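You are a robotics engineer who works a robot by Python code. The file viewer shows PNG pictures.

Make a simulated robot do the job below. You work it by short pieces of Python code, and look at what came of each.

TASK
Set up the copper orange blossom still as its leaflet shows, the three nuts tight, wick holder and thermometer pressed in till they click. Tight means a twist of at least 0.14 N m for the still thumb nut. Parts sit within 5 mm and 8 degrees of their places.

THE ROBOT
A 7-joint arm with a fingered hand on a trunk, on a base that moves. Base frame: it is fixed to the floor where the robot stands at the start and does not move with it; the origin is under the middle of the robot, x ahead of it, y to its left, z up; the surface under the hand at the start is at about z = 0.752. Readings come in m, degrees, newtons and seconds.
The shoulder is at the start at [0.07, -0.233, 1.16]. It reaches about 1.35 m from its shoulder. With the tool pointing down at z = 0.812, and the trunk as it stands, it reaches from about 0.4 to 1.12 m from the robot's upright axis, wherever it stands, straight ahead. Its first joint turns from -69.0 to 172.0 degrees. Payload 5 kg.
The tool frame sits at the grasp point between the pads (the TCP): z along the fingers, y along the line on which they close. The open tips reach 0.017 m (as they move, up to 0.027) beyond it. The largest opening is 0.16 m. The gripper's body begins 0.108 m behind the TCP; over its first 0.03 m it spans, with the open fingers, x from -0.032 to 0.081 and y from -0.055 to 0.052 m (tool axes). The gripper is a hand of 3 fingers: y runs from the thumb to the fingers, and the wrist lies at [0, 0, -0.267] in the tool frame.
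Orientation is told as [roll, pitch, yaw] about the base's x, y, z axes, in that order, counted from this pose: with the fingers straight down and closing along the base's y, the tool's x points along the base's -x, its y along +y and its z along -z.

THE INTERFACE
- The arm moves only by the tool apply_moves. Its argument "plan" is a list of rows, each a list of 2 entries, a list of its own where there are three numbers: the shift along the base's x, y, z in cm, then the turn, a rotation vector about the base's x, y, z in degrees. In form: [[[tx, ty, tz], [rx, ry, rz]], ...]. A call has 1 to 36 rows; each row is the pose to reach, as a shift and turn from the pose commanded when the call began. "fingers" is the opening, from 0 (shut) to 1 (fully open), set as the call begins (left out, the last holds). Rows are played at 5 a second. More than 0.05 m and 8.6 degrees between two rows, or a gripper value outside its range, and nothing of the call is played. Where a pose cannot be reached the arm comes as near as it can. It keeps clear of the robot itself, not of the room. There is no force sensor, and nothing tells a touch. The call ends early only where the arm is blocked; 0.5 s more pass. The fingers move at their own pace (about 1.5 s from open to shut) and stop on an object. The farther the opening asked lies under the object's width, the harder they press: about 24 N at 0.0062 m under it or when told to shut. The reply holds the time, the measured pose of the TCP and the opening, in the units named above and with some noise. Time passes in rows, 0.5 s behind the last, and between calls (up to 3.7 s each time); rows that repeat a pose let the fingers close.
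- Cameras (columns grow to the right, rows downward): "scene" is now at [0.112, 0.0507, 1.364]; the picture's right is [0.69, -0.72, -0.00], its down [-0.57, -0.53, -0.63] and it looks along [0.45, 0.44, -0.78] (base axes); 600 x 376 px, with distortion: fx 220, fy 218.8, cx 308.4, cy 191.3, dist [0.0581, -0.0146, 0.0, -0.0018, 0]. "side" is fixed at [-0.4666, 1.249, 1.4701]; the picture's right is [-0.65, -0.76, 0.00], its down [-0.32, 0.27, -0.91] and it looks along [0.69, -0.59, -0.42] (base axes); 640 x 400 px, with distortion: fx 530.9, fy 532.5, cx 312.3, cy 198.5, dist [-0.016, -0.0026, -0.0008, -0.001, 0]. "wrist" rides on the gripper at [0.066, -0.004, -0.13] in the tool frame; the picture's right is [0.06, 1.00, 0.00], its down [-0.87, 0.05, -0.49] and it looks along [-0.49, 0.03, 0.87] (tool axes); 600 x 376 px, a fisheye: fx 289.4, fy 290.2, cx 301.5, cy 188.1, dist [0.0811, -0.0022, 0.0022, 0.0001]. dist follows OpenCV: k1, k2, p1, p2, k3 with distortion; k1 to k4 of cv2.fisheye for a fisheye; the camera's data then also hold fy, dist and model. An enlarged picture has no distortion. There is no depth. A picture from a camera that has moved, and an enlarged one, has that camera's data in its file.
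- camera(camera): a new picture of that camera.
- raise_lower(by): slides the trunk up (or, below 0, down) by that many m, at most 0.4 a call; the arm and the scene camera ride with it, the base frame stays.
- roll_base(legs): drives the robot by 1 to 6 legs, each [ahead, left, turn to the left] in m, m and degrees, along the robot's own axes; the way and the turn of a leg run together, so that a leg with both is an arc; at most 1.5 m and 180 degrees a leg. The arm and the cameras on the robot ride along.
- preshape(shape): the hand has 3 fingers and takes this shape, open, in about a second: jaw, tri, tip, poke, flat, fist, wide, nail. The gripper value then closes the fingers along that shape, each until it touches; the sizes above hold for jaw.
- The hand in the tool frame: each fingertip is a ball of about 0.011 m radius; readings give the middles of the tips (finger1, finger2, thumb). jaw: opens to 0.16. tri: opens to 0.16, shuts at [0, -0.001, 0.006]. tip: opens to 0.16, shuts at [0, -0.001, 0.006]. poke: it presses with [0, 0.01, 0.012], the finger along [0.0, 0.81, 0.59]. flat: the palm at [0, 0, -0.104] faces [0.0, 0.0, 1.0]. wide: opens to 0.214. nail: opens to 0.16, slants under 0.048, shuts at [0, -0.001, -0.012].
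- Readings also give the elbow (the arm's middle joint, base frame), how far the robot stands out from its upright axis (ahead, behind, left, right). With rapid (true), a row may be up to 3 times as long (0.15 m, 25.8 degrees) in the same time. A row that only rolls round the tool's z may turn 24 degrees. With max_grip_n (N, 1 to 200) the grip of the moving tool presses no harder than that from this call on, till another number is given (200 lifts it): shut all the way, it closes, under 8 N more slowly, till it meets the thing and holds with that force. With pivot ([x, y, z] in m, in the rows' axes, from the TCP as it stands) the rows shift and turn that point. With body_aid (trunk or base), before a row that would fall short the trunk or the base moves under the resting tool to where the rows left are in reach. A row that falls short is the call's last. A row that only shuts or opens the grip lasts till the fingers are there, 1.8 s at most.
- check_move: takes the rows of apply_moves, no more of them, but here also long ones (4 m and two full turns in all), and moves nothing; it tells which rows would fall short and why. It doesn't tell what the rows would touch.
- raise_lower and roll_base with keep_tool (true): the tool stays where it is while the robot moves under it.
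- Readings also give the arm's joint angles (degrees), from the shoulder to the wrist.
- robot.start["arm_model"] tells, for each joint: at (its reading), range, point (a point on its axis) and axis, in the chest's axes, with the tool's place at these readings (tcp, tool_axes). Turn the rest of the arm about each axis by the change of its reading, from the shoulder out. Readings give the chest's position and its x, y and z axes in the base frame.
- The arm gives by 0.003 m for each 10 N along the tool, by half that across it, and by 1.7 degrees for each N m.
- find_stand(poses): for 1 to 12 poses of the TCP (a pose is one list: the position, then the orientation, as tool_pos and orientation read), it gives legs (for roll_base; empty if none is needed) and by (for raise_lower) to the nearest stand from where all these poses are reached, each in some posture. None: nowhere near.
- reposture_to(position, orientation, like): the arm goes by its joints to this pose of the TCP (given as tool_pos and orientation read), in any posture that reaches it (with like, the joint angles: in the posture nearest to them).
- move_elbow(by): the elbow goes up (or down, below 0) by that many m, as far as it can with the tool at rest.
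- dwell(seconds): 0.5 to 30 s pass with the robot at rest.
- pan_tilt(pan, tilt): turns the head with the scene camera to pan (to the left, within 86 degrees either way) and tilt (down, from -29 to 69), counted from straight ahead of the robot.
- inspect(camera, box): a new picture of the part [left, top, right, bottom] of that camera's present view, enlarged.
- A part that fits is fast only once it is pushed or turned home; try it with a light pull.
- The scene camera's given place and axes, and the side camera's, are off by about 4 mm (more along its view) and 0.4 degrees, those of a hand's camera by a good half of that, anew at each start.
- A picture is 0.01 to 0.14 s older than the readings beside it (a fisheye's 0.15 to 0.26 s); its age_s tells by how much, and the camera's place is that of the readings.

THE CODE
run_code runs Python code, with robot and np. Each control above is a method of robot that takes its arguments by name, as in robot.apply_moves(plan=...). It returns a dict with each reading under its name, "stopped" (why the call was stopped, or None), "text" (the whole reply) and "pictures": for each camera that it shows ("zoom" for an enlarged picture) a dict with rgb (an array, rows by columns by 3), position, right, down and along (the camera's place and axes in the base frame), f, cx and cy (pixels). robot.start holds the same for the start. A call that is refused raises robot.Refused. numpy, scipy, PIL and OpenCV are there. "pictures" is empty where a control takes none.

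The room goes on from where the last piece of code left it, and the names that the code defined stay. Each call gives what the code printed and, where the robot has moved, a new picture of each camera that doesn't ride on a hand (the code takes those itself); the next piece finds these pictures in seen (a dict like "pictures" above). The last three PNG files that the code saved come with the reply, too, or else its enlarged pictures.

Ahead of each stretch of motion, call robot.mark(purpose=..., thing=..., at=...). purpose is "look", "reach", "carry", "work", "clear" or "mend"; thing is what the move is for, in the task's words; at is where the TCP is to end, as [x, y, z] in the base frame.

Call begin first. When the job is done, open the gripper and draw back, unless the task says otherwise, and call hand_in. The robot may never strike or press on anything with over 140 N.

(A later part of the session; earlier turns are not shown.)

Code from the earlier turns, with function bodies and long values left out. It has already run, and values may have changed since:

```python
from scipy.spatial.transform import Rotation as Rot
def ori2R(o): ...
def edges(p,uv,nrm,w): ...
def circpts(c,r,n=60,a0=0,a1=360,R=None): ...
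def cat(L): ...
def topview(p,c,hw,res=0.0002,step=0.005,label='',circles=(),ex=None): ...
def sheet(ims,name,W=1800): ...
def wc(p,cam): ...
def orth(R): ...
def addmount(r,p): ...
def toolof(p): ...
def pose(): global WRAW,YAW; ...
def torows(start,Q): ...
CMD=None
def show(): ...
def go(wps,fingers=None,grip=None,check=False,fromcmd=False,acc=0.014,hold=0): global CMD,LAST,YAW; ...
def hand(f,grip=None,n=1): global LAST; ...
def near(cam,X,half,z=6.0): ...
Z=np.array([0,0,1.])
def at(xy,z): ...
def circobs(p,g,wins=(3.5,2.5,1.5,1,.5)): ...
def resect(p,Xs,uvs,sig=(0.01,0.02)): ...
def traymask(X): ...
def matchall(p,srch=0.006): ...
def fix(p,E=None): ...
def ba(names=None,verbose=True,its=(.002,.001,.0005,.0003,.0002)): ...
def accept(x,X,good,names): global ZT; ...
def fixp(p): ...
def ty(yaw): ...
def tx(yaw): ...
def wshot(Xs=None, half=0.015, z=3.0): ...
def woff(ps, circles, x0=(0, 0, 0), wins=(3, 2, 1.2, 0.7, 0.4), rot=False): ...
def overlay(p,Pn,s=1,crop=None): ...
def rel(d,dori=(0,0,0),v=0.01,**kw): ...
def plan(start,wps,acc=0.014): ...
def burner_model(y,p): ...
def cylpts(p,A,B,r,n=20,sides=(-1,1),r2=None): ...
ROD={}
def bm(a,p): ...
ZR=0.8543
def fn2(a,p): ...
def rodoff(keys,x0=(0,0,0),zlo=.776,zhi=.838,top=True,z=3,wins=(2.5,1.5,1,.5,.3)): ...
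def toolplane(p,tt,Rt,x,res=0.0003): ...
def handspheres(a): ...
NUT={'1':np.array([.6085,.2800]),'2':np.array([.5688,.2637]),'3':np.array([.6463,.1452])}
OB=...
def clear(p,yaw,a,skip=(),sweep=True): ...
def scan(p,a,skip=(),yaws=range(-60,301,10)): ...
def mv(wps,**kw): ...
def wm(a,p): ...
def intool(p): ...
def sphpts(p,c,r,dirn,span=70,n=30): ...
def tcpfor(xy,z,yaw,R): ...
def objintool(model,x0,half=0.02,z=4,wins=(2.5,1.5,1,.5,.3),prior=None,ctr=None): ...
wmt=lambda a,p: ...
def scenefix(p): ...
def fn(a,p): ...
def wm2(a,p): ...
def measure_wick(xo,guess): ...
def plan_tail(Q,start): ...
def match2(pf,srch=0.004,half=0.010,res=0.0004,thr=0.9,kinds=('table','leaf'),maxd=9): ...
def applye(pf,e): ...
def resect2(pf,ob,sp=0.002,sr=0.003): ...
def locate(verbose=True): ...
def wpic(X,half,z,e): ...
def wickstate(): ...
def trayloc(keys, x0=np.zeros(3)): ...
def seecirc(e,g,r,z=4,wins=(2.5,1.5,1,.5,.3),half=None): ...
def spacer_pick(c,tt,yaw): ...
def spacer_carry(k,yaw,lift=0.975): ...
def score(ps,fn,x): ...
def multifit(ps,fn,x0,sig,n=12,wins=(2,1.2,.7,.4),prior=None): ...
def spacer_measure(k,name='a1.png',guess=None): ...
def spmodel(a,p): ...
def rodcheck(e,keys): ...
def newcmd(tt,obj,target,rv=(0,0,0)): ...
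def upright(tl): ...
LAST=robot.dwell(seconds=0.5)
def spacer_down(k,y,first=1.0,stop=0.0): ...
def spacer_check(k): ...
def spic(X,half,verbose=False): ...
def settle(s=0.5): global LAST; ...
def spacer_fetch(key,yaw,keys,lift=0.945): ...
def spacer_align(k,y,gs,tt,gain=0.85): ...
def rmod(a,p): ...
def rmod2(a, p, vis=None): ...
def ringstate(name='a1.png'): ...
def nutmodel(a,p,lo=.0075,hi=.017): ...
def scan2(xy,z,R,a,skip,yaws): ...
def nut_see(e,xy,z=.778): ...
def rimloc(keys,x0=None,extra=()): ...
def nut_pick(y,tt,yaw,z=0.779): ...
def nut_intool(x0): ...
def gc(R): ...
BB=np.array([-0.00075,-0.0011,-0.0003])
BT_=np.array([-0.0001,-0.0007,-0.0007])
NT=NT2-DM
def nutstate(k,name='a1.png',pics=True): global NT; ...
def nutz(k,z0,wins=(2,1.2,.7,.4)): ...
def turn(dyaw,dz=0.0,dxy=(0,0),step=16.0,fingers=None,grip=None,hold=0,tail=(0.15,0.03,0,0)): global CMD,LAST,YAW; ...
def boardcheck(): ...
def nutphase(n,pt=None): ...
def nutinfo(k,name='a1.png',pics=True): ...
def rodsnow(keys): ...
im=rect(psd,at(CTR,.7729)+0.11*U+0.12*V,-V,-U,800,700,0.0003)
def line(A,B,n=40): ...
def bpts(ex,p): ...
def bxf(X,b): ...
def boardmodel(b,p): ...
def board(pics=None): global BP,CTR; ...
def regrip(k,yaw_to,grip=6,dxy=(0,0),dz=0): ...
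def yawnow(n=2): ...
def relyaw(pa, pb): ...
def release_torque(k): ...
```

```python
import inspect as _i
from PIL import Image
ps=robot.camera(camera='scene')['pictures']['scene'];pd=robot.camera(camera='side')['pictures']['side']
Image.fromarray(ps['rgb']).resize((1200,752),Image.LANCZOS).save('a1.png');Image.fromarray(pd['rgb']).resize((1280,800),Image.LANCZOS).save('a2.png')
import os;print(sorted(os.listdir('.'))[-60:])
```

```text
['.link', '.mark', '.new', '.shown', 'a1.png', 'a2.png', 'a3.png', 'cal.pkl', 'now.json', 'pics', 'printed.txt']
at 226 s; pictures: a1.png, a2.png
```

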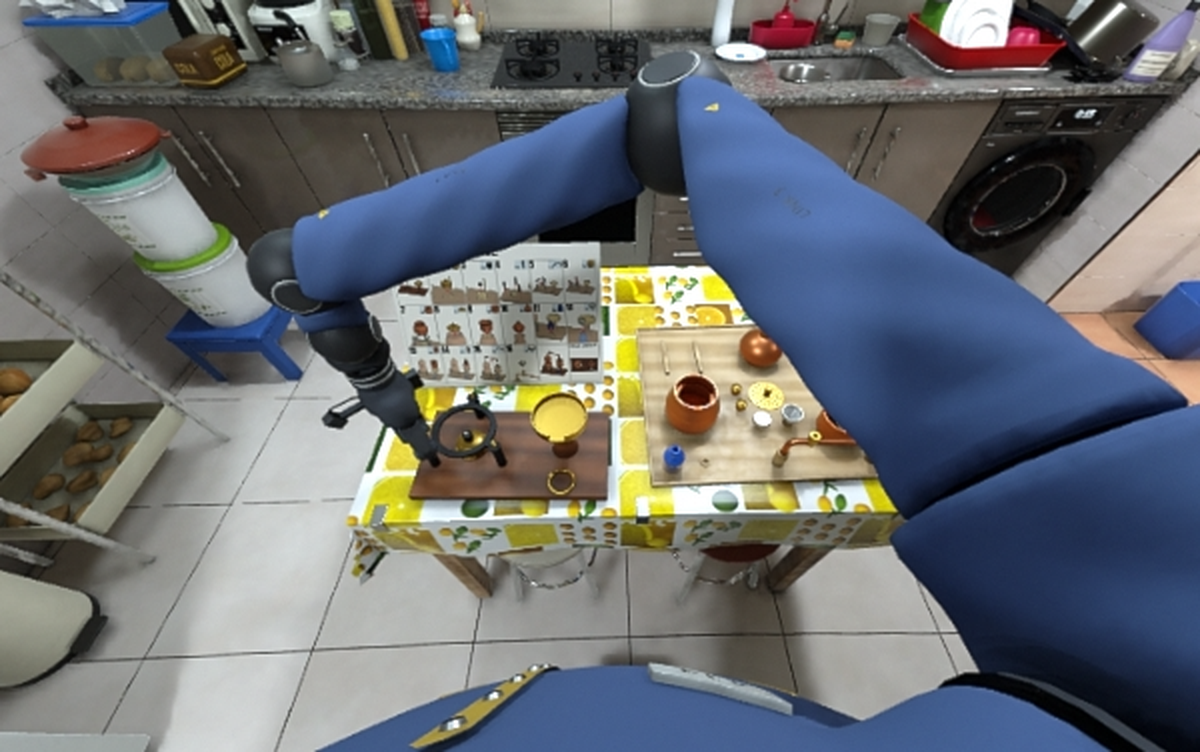

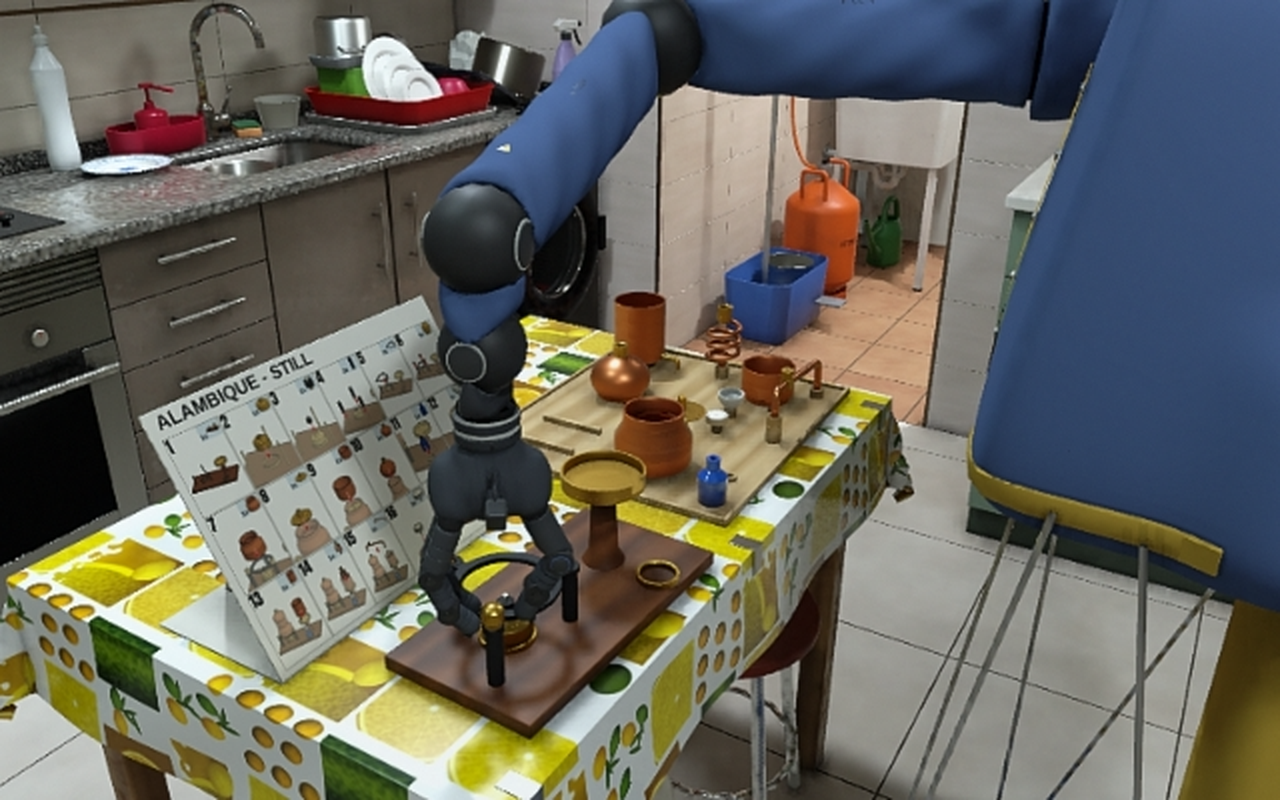

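```python
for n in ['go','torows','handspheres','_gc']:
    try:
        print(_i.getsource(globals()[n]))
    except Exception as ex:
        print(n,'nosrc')
OB.pop('nut3',None);OB['nutA']=[(ROD['A'][0],ROD['A'][1],.0112,.866)]
scan2(NUT['1'],.779,.011,.025,('nut1',),range(150,260,5))
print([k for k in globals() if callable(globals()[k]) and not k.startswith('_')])
```

```text
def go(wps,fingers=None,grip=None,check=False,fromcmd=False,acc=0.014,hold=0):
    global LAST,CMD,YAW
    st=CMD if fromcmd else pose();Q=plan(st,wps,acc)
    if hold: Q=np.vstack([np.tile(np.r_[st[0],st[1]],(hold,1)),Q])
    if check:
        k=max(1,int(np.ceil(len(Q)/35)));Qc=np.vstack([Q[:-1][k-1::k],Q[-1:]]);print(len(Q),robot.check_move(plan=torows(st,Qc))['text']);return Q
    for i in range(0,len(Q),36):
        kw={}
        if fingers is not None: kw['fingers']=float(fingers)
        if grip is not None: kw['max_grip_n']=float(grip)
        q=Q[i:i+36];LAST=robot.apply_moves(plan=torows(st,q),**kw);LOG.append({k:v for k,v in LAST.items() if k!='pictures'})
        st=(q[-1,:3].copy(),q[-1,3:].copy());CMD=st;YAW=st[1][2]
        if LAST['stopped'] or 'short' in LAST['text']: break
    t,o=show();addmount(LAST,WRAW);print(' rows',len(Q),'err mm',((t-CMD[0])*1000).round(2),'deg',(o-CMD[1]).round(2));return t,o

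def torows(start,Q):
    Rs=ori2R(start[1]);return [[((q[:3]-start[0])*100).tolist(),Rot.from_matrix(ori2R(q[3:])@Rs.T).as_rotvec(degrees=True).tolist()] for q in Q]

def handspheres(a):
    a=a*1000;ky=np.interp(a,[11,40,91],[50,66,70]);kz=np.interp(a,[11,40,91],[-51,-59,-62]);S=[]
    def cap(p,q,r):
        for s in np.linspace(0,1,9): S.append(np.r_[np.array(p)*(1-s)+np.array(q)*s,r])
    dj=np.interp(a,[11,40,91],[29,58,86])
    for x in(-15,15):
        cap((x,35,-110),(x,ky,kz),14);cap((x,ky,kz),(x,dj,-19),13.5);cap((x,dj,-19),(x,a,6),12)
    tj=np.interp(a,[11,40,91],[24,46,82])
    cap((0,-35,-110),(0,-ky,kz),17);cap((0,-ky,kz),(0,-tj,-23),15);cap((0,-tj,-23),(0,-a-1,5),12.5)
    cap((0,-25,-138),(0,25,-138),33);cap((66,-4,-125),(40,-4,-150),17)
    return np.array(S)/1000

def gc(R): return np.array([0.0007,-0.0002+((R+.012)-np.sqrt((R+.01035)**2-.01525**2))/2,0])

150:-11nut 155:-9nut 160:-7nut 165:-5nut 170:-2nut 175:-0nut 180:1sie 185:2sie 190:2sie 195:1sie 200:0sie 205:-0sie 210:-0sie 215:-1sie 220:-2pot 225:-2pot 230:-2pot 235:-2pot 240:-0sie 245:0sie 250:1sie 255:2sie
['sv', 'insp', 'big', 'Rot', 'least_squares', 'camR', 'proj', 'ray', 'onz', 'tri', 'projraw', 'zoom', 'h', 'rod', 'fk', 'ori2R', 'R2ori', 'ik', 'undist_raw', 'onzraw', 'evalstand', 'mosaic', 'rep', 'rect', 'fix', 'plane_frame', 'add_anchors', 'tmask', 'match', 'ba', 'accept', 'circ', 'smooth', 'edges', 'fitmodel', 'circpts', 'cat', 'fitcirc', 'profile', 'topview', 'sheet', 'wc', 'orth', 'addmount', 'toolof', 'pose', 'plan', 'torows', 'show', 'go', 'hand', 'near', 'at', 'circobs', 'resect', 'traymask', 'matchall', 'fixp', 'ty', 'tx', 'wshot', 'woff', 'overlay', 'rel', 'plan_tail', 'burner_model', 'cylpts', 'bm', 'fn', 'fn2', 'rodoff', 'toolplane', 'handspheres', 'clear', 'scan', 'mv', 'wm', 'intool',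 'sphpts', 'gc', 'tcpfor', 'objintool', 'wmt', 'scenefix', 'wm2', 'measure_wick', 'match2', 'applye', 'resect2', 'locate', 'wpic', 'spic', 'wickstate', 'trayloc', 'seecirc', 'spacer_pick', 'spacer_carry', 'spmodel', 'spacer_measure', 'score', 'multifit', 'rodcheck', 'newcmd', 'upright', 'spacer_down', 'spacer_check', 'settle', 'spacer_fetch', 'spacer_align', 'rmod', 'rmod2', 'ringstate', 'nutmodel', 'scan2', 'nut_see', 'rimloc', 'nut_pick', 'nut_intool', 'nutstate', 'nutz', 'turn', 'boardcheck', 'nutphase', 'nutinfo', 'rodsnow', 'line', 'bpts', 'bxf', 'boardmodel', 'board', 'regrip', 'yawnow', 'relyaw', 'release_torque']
at 226 s; pictures: none, as the robot has not moved
```

```python
robot.mark(purpose='clear',thing='still thumb nut',at=[CMD[0][0],CMD[0][1],0.90])
p0=CMD[0].copy()
gp=tcpfor(NUT['1'],0.812,190,.011)-BT_
wps=[(at(p0,0.895),-33,0.012,0.006),(at(p0+np.array([0.01,-0.03,0]),0.95),-20,0.03,0.03),(at(gp+np.array([-0.03,0.05,0]),0.93),175,0.045,0.04),(at(gp,0.86),190,0.03,0.01),(gp,190,0.016)]
Q=go(wps,fromcmd=True,check=True)
print(min((clear(q[:3],q[3:],0.026,('nutA','rods','spA','ringB')),i) for i,q in enumerate(Q)))
print(np.round(Q[:,[0,1,2,5]],3))
```

```text
40 would fall short: row 14, 15, 16, 17, 18, 19, 20 (row 14: joint 5, 7 at its end (1 is at the shoulder); short by 0.014 m and 119.0 degrees; another posture of the arm reaches the last pose; with body_aid the robot looks for a place from which the rows are in reach)
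fingertips at the last pose, as now bent (base frame): [[0.628, 0.263, 0.806], [0.599, 0.258, 0.806], [0.604, 0.312, 0.808]]
((np.float64(15.3), 'nut1'), 38)
[[  0.257   0.8     0.872 -33.   ]
 [  0.257   0.8     0.884 -33.   ]
 [  0.257   0.799   0.897 -32.373]
 [  0.261   0.788   0.917 -27.758]
 [  0.265   0.776   0.939 -22.233]
 [  0.274   0.76    0.949 -15.314]
 [  0.287   0.742   0.949  -7.341]
 [  0.3     0.724   0.948   0.639]
 [  0.312   0.707   0.947   8.618]
 [  0.325   0.689   0.946  16.598]
 [  0.338   0.671   0.945  24.577]
 [  0.351   0.653   0.945  32.557]
 [  0.363   0.635   0.944  40.536]
 [  0.376   0.618   0.943  48.516]
 [  0.389   0.6     0.942  56.495]
 [  0.402   0.582   0.941  64.475]
 [  0.414   0.564   0.941  72.454]
 [  0.427   0.546   0.94   80.434]
 [  0.44    0.529   0.939  88.413]
 [  0.453   0.511   0.938  96.393]
 [  0.466   0.493   0.937 104.372]
 [  0.478   0.475   0.936 112.352]
 [  0.491   0.457   0.936 120.331]
 [  0.504   0.44    0.935 128.311]
 [  0.517   0.422   0.934 136.29 ]
 [  0.529   0.404   0.933 144.27 ]
 [  0.542   0.386   0.932 152.249]
 [  0.555   0.368   0.932 160.229]
 [  0.568   0.351   0.931 168.207]
 [  0.58    0.332   0.921 175.421]
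 [  0.591   0.314   0.9   181.325]
 [  0.601   0.298   0.877 186.255]
 [  0.608   0.286   0.856 189.864]
 [  0.609   0.285   0.839 190.   ]
 [  0.609   0.285   0.823 190.   ]
 [  0.609   0.285   0.814 190.   ]
 [  0.609   0.285   0.813 190.   ]
 [  0.609   0.285   0.813 190.   ]
 [  0.609   0.285   0.813 190.   ]
 [  0.609   0.285   0.813 190.   ]]
at 226 s; pictures: scene, side
```

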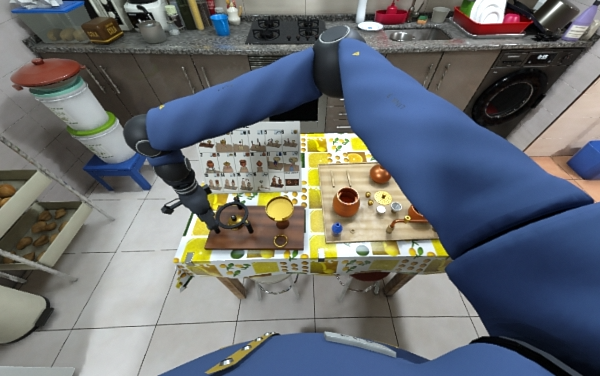

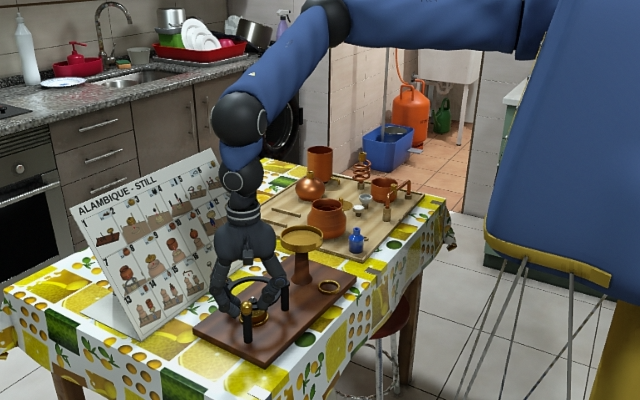

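```python
def chk(Q,st=None):
    st=CMD if st is None else st
    k=max(1,int(np.ceil(len(Q)/35)));Qc=np.vstack([Q[:-1][k-1::k],Q[-1:]]);rows=torows(st,Qc);prev=np.zeros(3)
    for r in rows:
        v=np.array(r[1]);n=np.linalg.norm(v)
        if n>1e-6:
            alt=v-360*v/n
            if np.linalg.norm(alt-prev)<np.linalg.norm(v-prev): v=alt
        r[1]=v.tolist();prev=v
    print(len(Q),robot.check_move(plan=rows)['text'].split('\n')[0])
chk(Q)
```

```text
40 every row is in reach
at 226 s; pictures: scene, side
```

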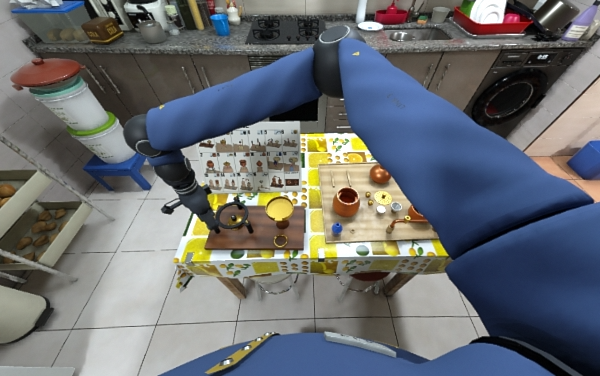

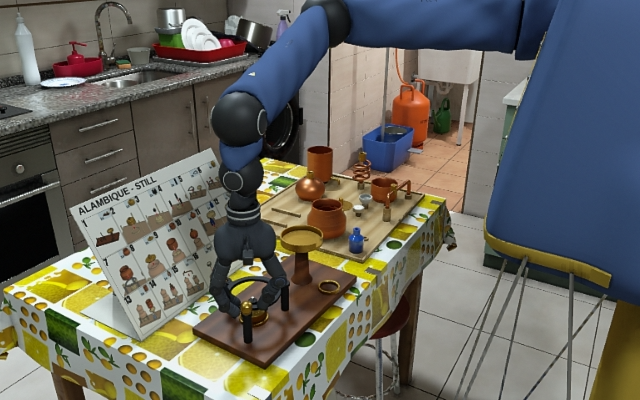

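```python
robot.mark(purpose='clear',thing='still thumb nut',at=[float(p0[0]),float(p0[1]),0.90])
mv([(at(p0,0.90),-33,0.014)])
robot.mark(purpose='reach',thing='still thumb nut',at=[float(NUT['1'][0]),float(NUT['1'][1]),0.779])
wps=[(at(p0+np.array([0.012,-0.025,0]),0.945),-15,0.03,0.03),(at(gp+np.array([-0.02,0.035,0]),0.92),172,0.045,0.04),(at(gp,0.85),190,0.03,0.01),(gp,190,0.018)]
Q=plan(CMD,wps);print(len(Q),min((clear(q[:3],q[3:],0.026,('nut1',)),i) for i,q in enumerate(Q)))
mv(wps,fingers=0.18)
settle(0.5)
e,tt,Rt=trayloc(['pot','sieve'])
y,q,im=nut_see(e,NUT['1'])
sheet([im,WRAW['rgb']],'a1.png')
```

```text
t=228.7 tcp=[257.2, 802.2, 898.4] ori=[-0.02, 0.28, -32.92] open=0.0315 q=[97.1, -13.9, -106.1, 94.3, -71.6, 5.5, 158.9] stop=None
 rows 8 err mm [ 0.7   1.75 -1.62] deg [-0.02  0.28  0.08]
38 ((np.float64(17.2), 'nut2'), 35)
t=237.3 tcp=[608.4, 285.3, 812.0] ori=[-0.05, 0.2, 189.71] open=0.0291 q=[99.1, 40.4, -123.8, 106.6, -61.3, -1.4, -108.1] stop=None
 rows 38 err mm [-0.15 -0.16 -0.73] deg [-0.05  0.2  -0.29]
Traceback (most recent call last):
  File "code100", line 9, in <module>
    e,tt,Rt=trayloc(['pot','sieve'])
            ~~~~~~~^^^^^^^^^^^^^^^^^
  File "code50", line 11, in trayloc
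    if q[1]>0.7 and q[2]>=40 and abs(x[2]-g[3])<0.0004: ob[CI[k]]=proj(pf,[x[0],x[1],g[2]]);ANCH[CI[k]]['X']=g[:3]
                                                           ~~^^^
KeyError: 'sieve'
at 238 s; pictures: scene, side, 1872_zoom.png, 1873_zoom.png, 1874_zoom.png
```

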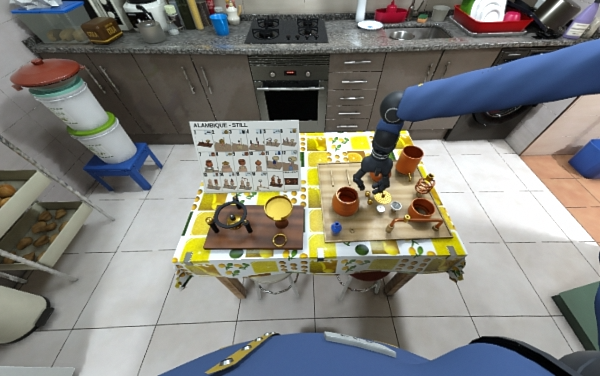

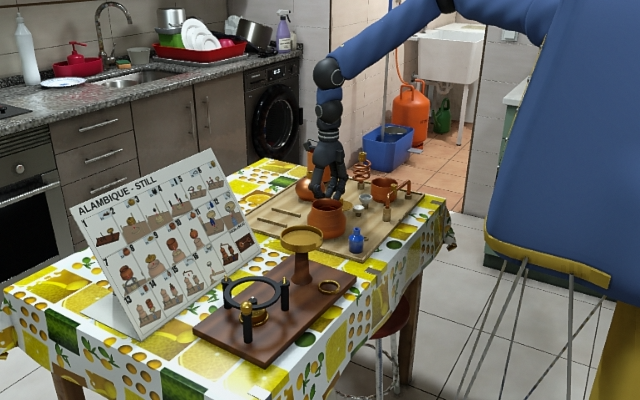

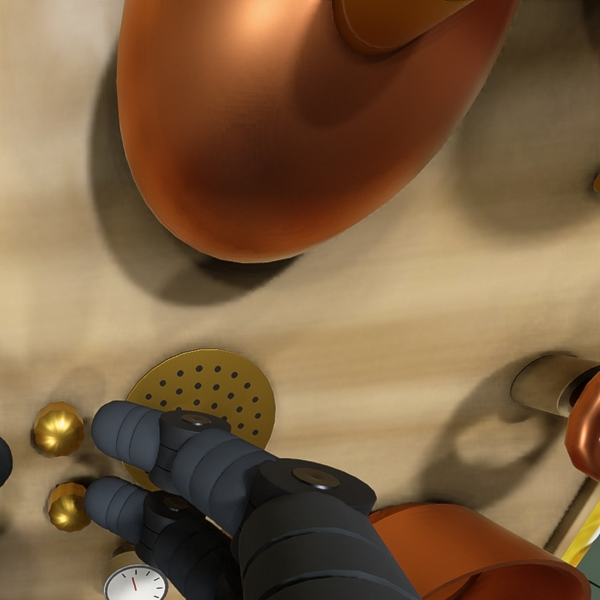

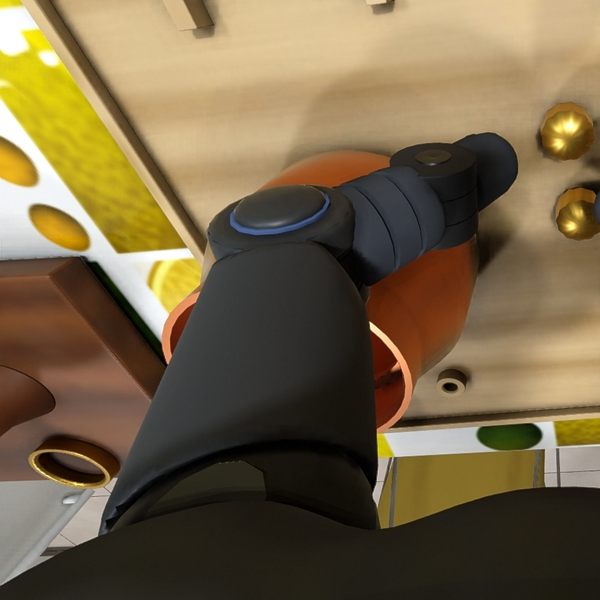

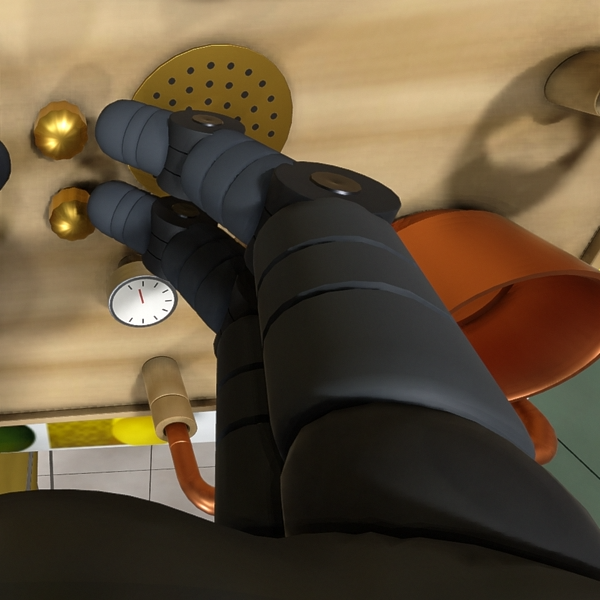

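```python
e,tt,Rt=trayloc([])
y,q,im=nut_see(e,NUT['1'])
e2,tt2,Rt2,ims=rimloc(['sieve','thermo'],extra=[np.r_[NUT['1'],.778,.0111]])
y2,q2,im2=nut_see(e2,NUT['1'])
sheet([im,im2]+ims,'a1.png')
```

```text
located [606.94 284.76 813.16] [ -0.13   0.25 189.71] (11, 10, 0.07) sd [0.25 0.46 0.39] bias [-1.57 -0.7   0.46] vs read [-1.42 -0.54  1.18]
nut [608.3193 280.5726] (0.62, 0.173, 0.76, 62) [-0.6211 -0.8499]
rimloc [607.03 285.57 812.35] (0.48, 0.132, 0.83, 163) bias [-1.47  0.12 -0.35]
nut [608.731  281.3853] (0.58, 0.152, 0.57, 60) [-0.2093 -0.0372]
at 238 s; pictures: a1.png
```

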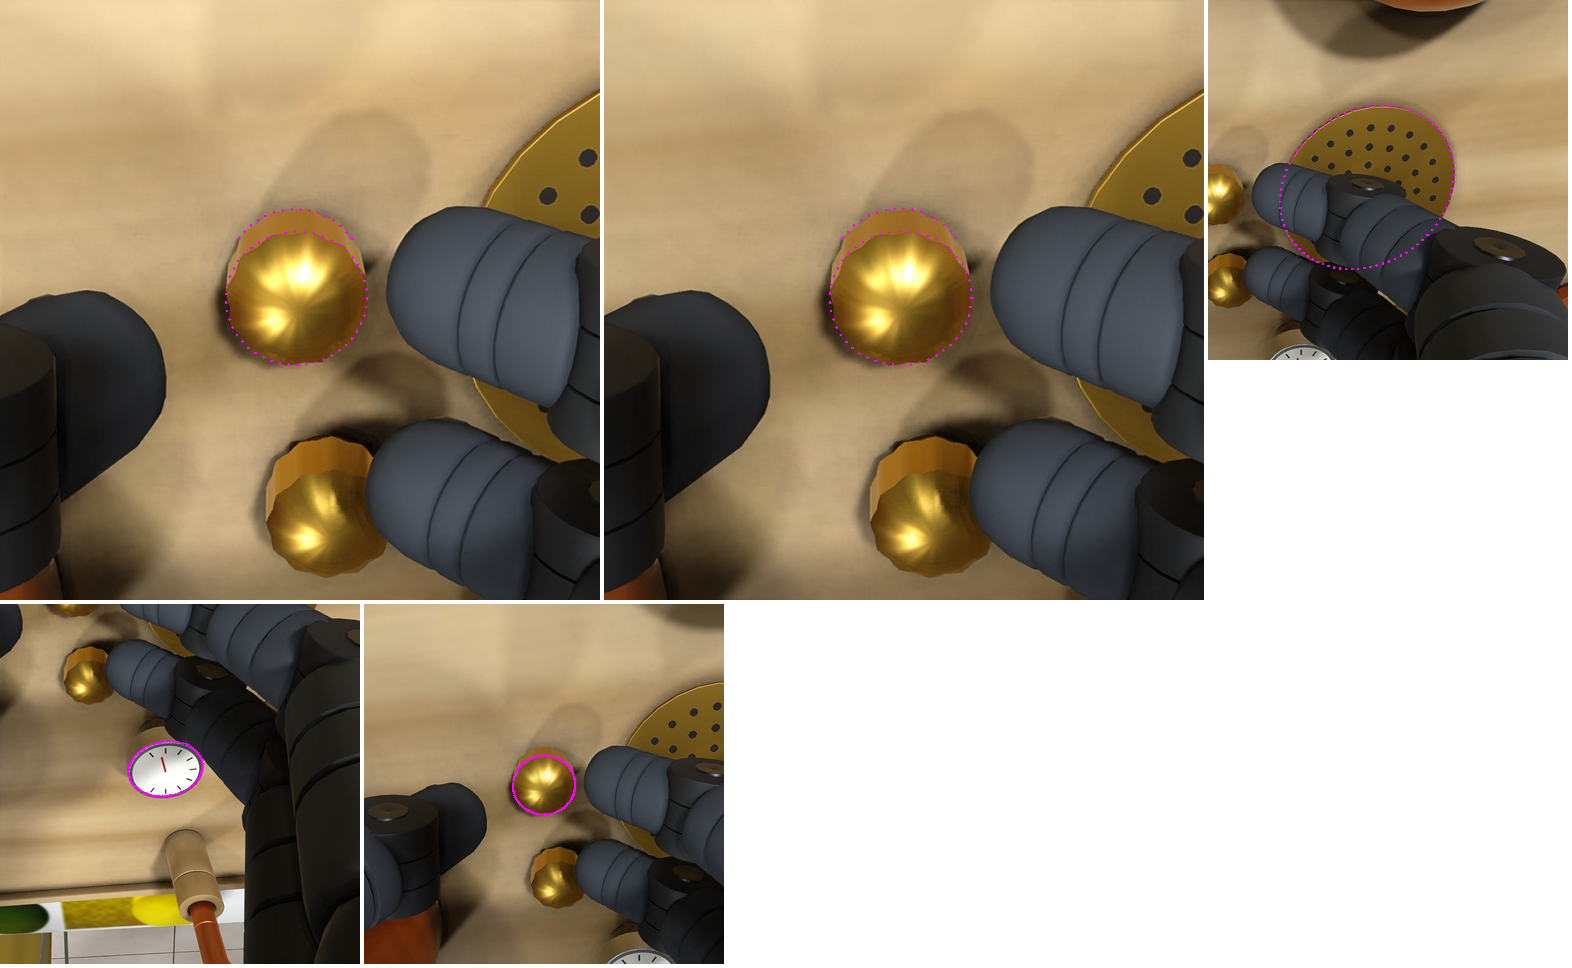

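```python
nut_pick(y2,tt2,190,z=0.7795)
n,im=nut_intool(NT)
sheet([im,WRAW['rgb']],'a1.png')
```

```text
t=239.8 tcp=[612.4, 285.8, 778.2] ori=[-0.09, 0.17, 189.7] open=0.0291 q=[96.3, 39.8, -124.2, 104.5, -59.5, -3.0, -109.3] stop=None
 rows 8 err mm [ 2.73  1.19 -1.66] deg [-0.09  0.17 -0.3 ]
t=241.1 tcp=[612.5, 285.8, 778.2] ori=[-0.1, 0.17, 189.7] open=0.0113 q=[96.3, 39.8, -124.2, 104.5, -59.5, -3.0, -109.3] stop=None
 tips [[14.4, 14.3, 5.5], [-15.0, 16.4, 6.1], [-0.2, -18.1, 5.5]]
nut in tool [-0.87  2.12] (0.56, 0.186, 0.74, 69)
Traceback (most recent call last):
  File "code102", line 4, in <module>
    sheet([im,WRAW['rgb']],'a1.png')
    ~~~~~^^^^^^^^^^^^^^^^^^^^^^^^^^^
  File "code16", line 68, in sheet
    if x+im.width>W and rows[-1]: rows.append([]);x=0
         ^^^^^^^^
AttributeError: 'numpy.ndarray' object has no attribute 'width'
at 241 s; pictures: scene, side, 1899_zoom.png, 1900_zoom.png
```

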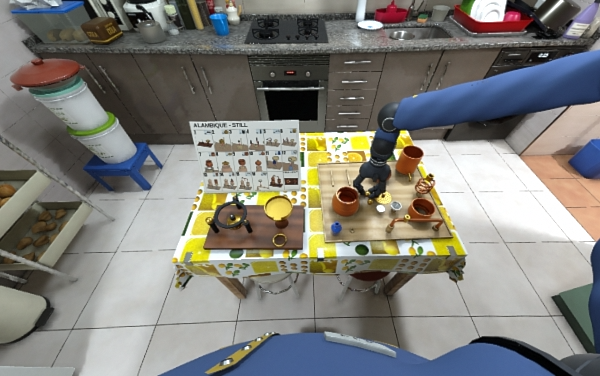

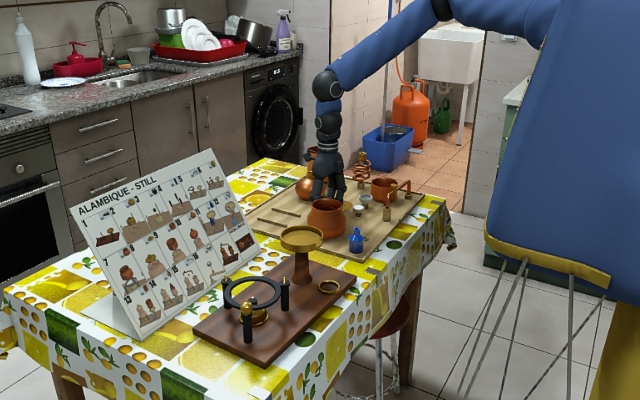

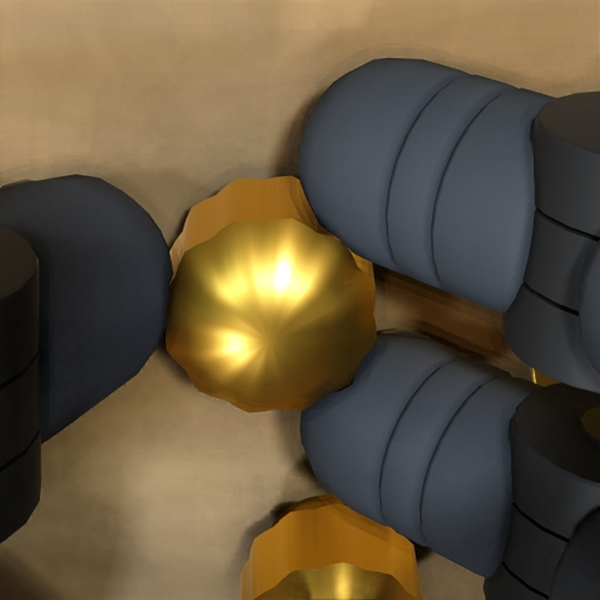

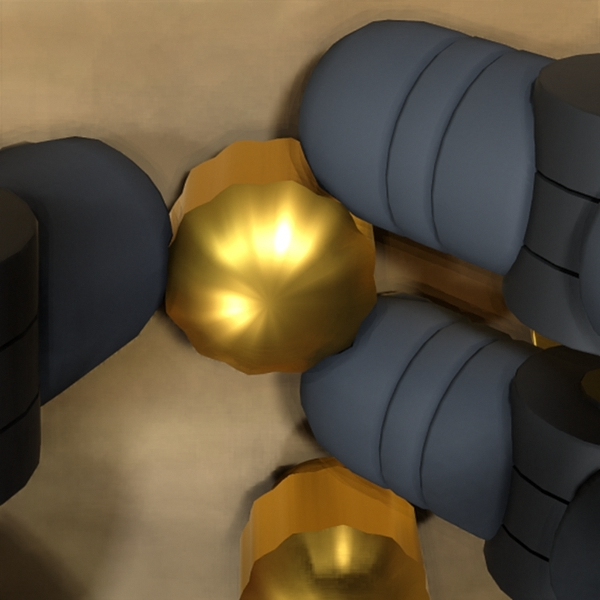

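```python
OB.pop('nut1',None)
def nut_carry(k,yaw,ymid):
    p0=CMD[0].copy();y0=CMD[1][2]
    tp=at(ROD[k],ZR+0.006+0.0188)-ori2R([0,0,yaw])@np.array([0,.003,.0009])-BB
    robot.mark(purpose='carry',thing='still thumb nut',at=[float(tp[0]),float(tp[1]),0.864])
    d=(tp-p0)[:2];d/=np.linalg.norm(d)
    wps=[(at(p0,0.83),y0,0.016,0.01),(at(p0[:2]+0.015*d,0.945),y0+ymid,0.035,0.04),(at(tp[:2]-0.01*d,0.95),yaw-5,0.045,0.03),(at(tp,0.905),yaw,0.02,0.008),(tp,yaw,0.012)]
    Q=plan(CMD,wps);print(len(Q),min((clear(q[:3],q[3:],0.018,()),i) for i,q in enumerate(Q)));return wps,Q
wps,Q=nut_carry('B',278,15);chk(Q)
mv(wps);settle(0.5)
board()
c,zb,hx,tt=nutinfo('B')
```

```text
27 ((np.float64(5.0), 'nut2'), 0)
27 every row is in reach
t=247.5 tcp=[378.8, 776.3, 879.7] ori=[0.08, 0.23, 277.67] open=0.0108 q=[102.6, -9.7, -116.7, 90.4, -60.9, 11.7, -159.3] stop=None
 rows 27 err mm [ 1.11  1.26 -0.55] deg [ 0.08  0.23 -0.33]
board shift [1.69 0.84] turn -0.457 (0.089, 0.92, 424)
located [376.48 774.09 879.94] [  0.12   0.27 277.66] (44, 34, 0.09) sd [0.1  0.05 0.08] bias [-1.24 -0.91 -0.36] vs read [-2.39 -2.22  0.3 ]
nut in tool [-1.44  3.81] (0.36, 0.165, 0.61, 57)
nut xy err [ 0.49 -1.12] bottom z 860.21 [[0.0144, 0.0143, 0.0055], [-0.0143, 0.0161, 0.0074], [0.0001, -0.0172, 0.0045]]
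phase in hand 8.9 (amp 0.26, 104); in world 28.8; yaw lag -0.34
hand axis err [0.28 0.3 ]
at 248 s; pictures: scene, side, a1.png
```

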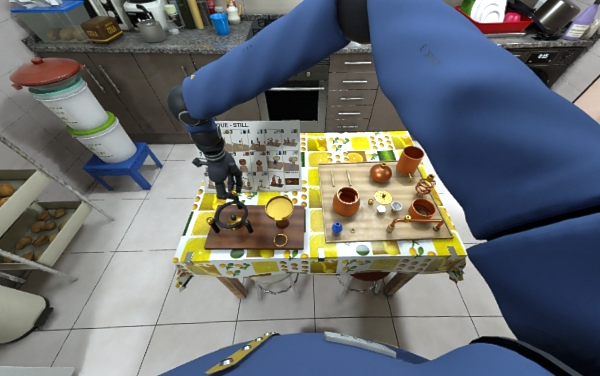

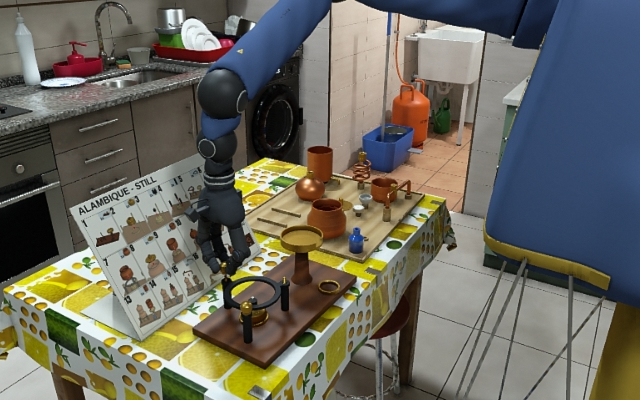

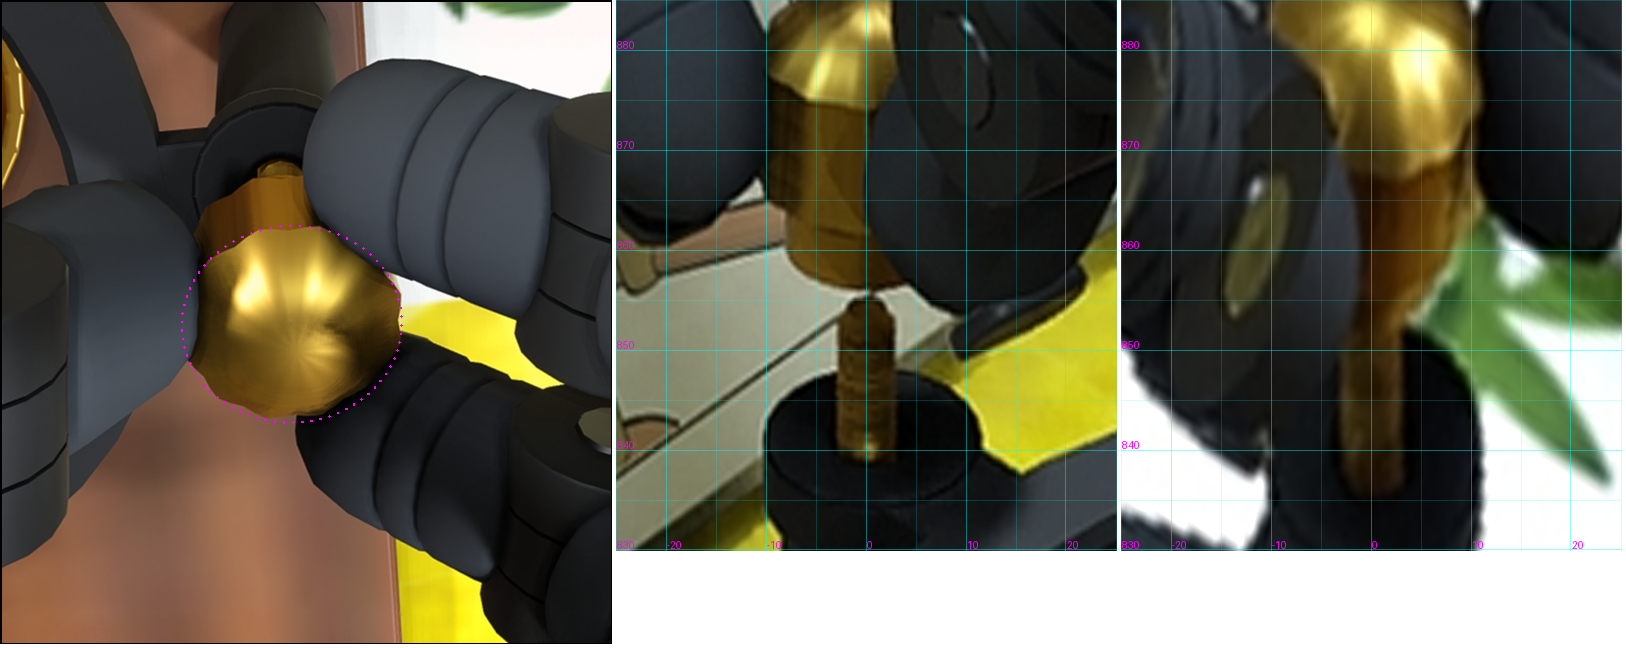

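```python
e,tt,Rt=locate()
c=tt+Rt@np.array([-.001,.0038,.005])
pw=wpic(c,0.018,6,e);psd=fix(near('side',c,0.025));pc=spic(c,0.025)
sheet([Image.fromarray(p['rgb']) for p in (pw,psd,pc)],'a1.png',W=2200)
```

```text
located [376.44 774.12 879.94] [  0.14   0.26 277.65] (47, 39, 0.09) sd [0.1  0.05 0.08] bias [-1.28 -0.89 -0.36] vs read [-2.42 -2.19  0.3 ]
at 248 s; pictures: a1.png
```

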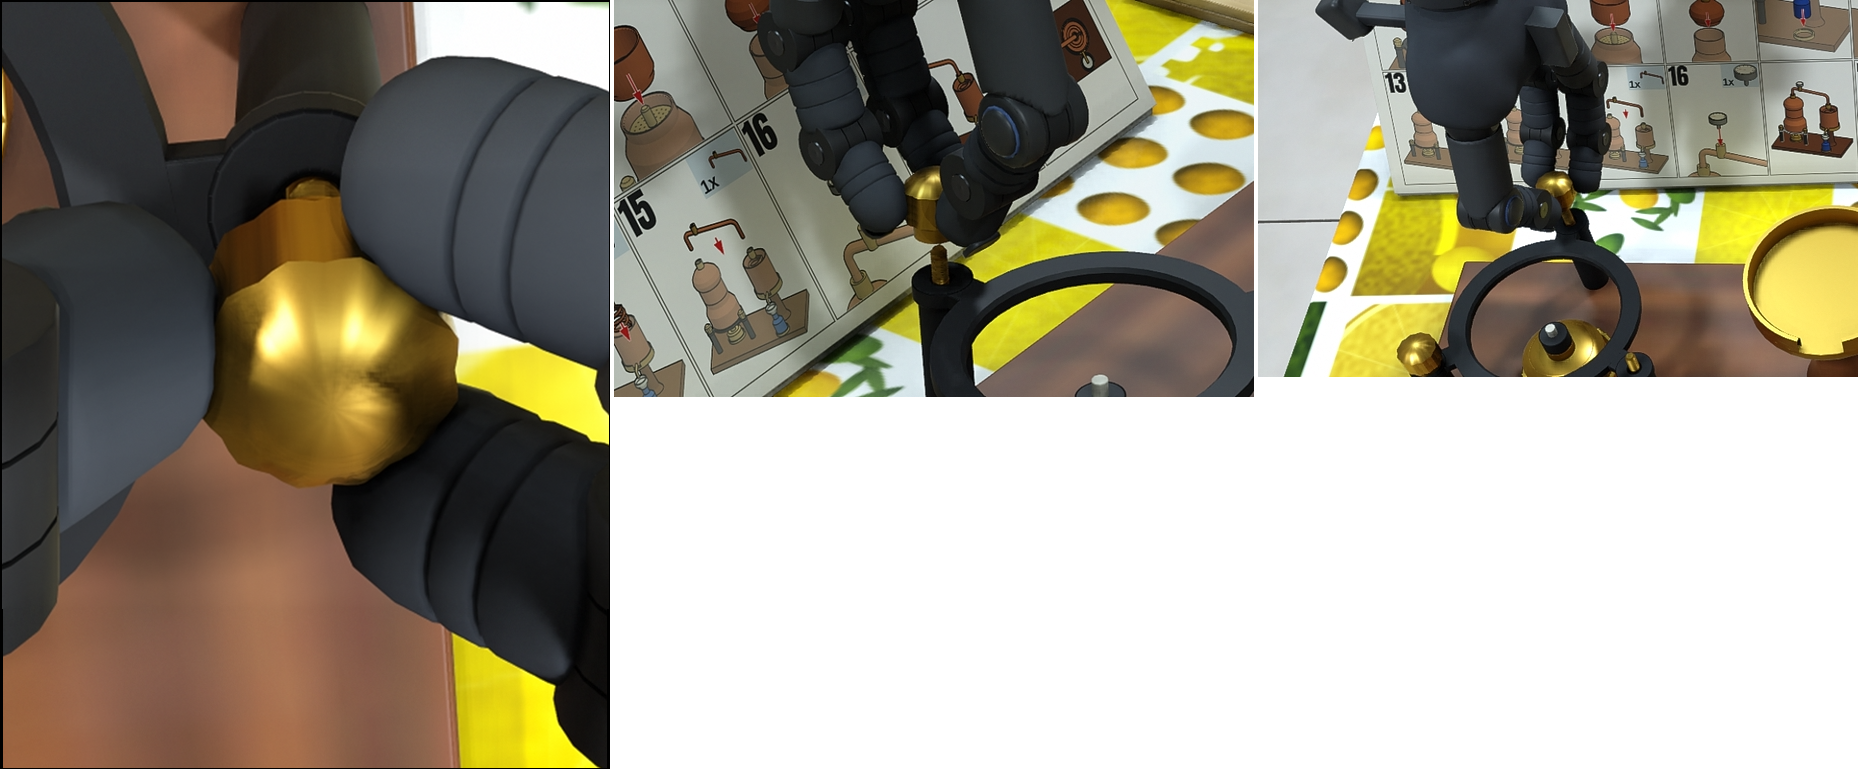

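```python
def nutfull(a,p):
    T=a[:3];ax=np.array([a[3],a[4],1.]);ax/=np.linalg.norm(ax);R=Rot.from_rotvec(np.cross(Z,ax)).as_matrix()
    hdg=np.degrees(np.arctan2(*(p['position'][:2]-T[:2])[::-1]));L=[]
    k=p['_k']
    if k=='w':
        L=[circpts(T,.01085,72,R=R),circpts(T-.012*ax,.01085,24,hdg-65,hdg+65,R=R)]
    else:
        L=[circpts(T,.01085,24,hdg-80,hdg+80,R=R),circpts(T-.012*ax,.01085,24,hdg-80,hdg+80,R=R),circpts(T-.0188*ax,.0077,20,hdg-80,hdg+80,R=R),cylpts(p,T-.001*ax,T-.011*ax,.01095,10)]
    return cat(L)
def nutfit(c0=None,pics='a1.png',tl0=(0,0),sig=.06):
    e,tt,Rt=locate();c=tt+Rt@NT if c0 is None else c0
    pw=wpic(c-.004*Z,0.018,6,e);psd=fix(near('side',c-.006*Z,0.025));pc=spic(c-.006*Z,0.025);pw['_k']='w';psd['_k']='s';pc['_k']='c'
    a,q=multifit([pw,psd,pc],nutfull,np.r_[c,tl0],[.0006,.0006,.0005,sig,sig],n=24,wins=(1.5,1,.6,.5))
    ax=np.array([a[3],a[4],1.]);ax/=np.linalg.norm(ax);B=a[:3]-.0188*ax
    print('top',(a[:3]*1000).round(2),'tilt deg',np.degrees(a[3:]).round(1),q,'bottom',(B*1000).round(2),'in tool',(Rt.T@(a[:3]-tt)*1000).round(2),'axis in tool',np.degrees(Rt.T@ax)[:2].round(1))
    if pics:
        sheet([overlay(pw,nutfull(a,pw)[0]),overlay(psd,nutfull(a,psd)[0],6,crop=90),overlay(pc,nutfull(a,pc)[0],9,crop=90)],pics,W=2200)
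    return a,B,tt,Rt
a,B,tt,Rt=nutfit(tt+Rt@np.array([-.0014,.004,.0009]));print(ROD['B']*1000)
```

```text
located [376.47 774.1  879.93] [  0.13   0.27 277.66] (46, 38, 0.09) sd [0.1  0.05 0.08] bias [-1.25 -0.91 -0.37] vs read [-2.39 -2.21  0.29]
top [380.17 773.97 879.89] tilt deg [ 2.8 -3.8] (0.36, 0.172, 0.68, 173) bottom [379.26 775.23 861.15] in tool [-0.62  3.65  0.05] axis in tool [-3.9  2.4]
[379.9608 774.2987]
at 248 s; pictures: a1.png
```

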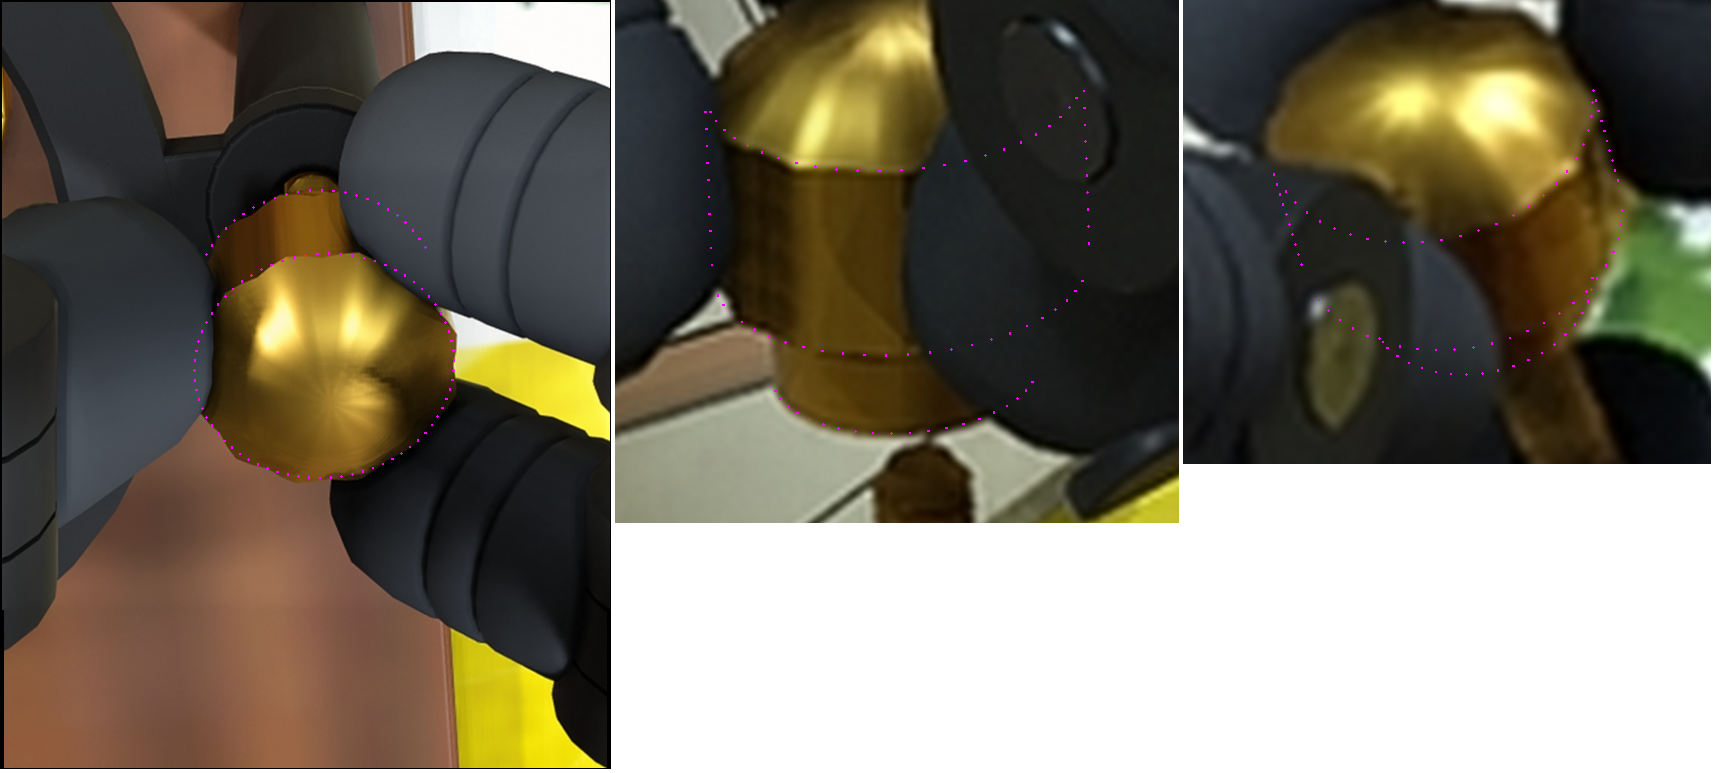

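```python
p,o=newcmd(tt,B,at(ROD['B'],ZR+0.003),upright(a[3:]));print(p,o)
mv([(p,o,0.004)])
a,B,tt,Rt=nutfit(at(ROD['B'],ZR+.003+.0188),sig=.03);print((B[:2]-ROD['B'])*1000)
```

```text
[0.3775 0.7753 0.8763] [  2.2104  -4.1934 277.9191]
t=250.3 tcp=[379.3, 776.9, 874.8] ori=[2.38, -4.18, 277.97] open=0.0109 q=[103.3, -13.3, -118.2, 88.1, -63.9, 13.0, -159.3] stop=None
 rows 11 err mm [ 1.77  1.52 -1.53] deg [0.17 0.01 0.05]
located [376.   774.29 875.74] [  2.4   -4.14 278.  ] (39, 34, 0.08) sd [0.12 0.05 0.13] bias [-1.52 -1.05 -0.59] vs read [-3.29 -2.57  0.94]
top [379.68 774.09 876.04] tilt deg [1.6 0.6] (0.36, 0.17, 0.69, 178) bottom [379.16 773.9  857.25] in tool [-0.73  3.63 -0.1 ] axis in tool [-3.8  4. ]
[-0.7972 -0.3956]
at 250 s; pictures: scene, side, a1.png
```

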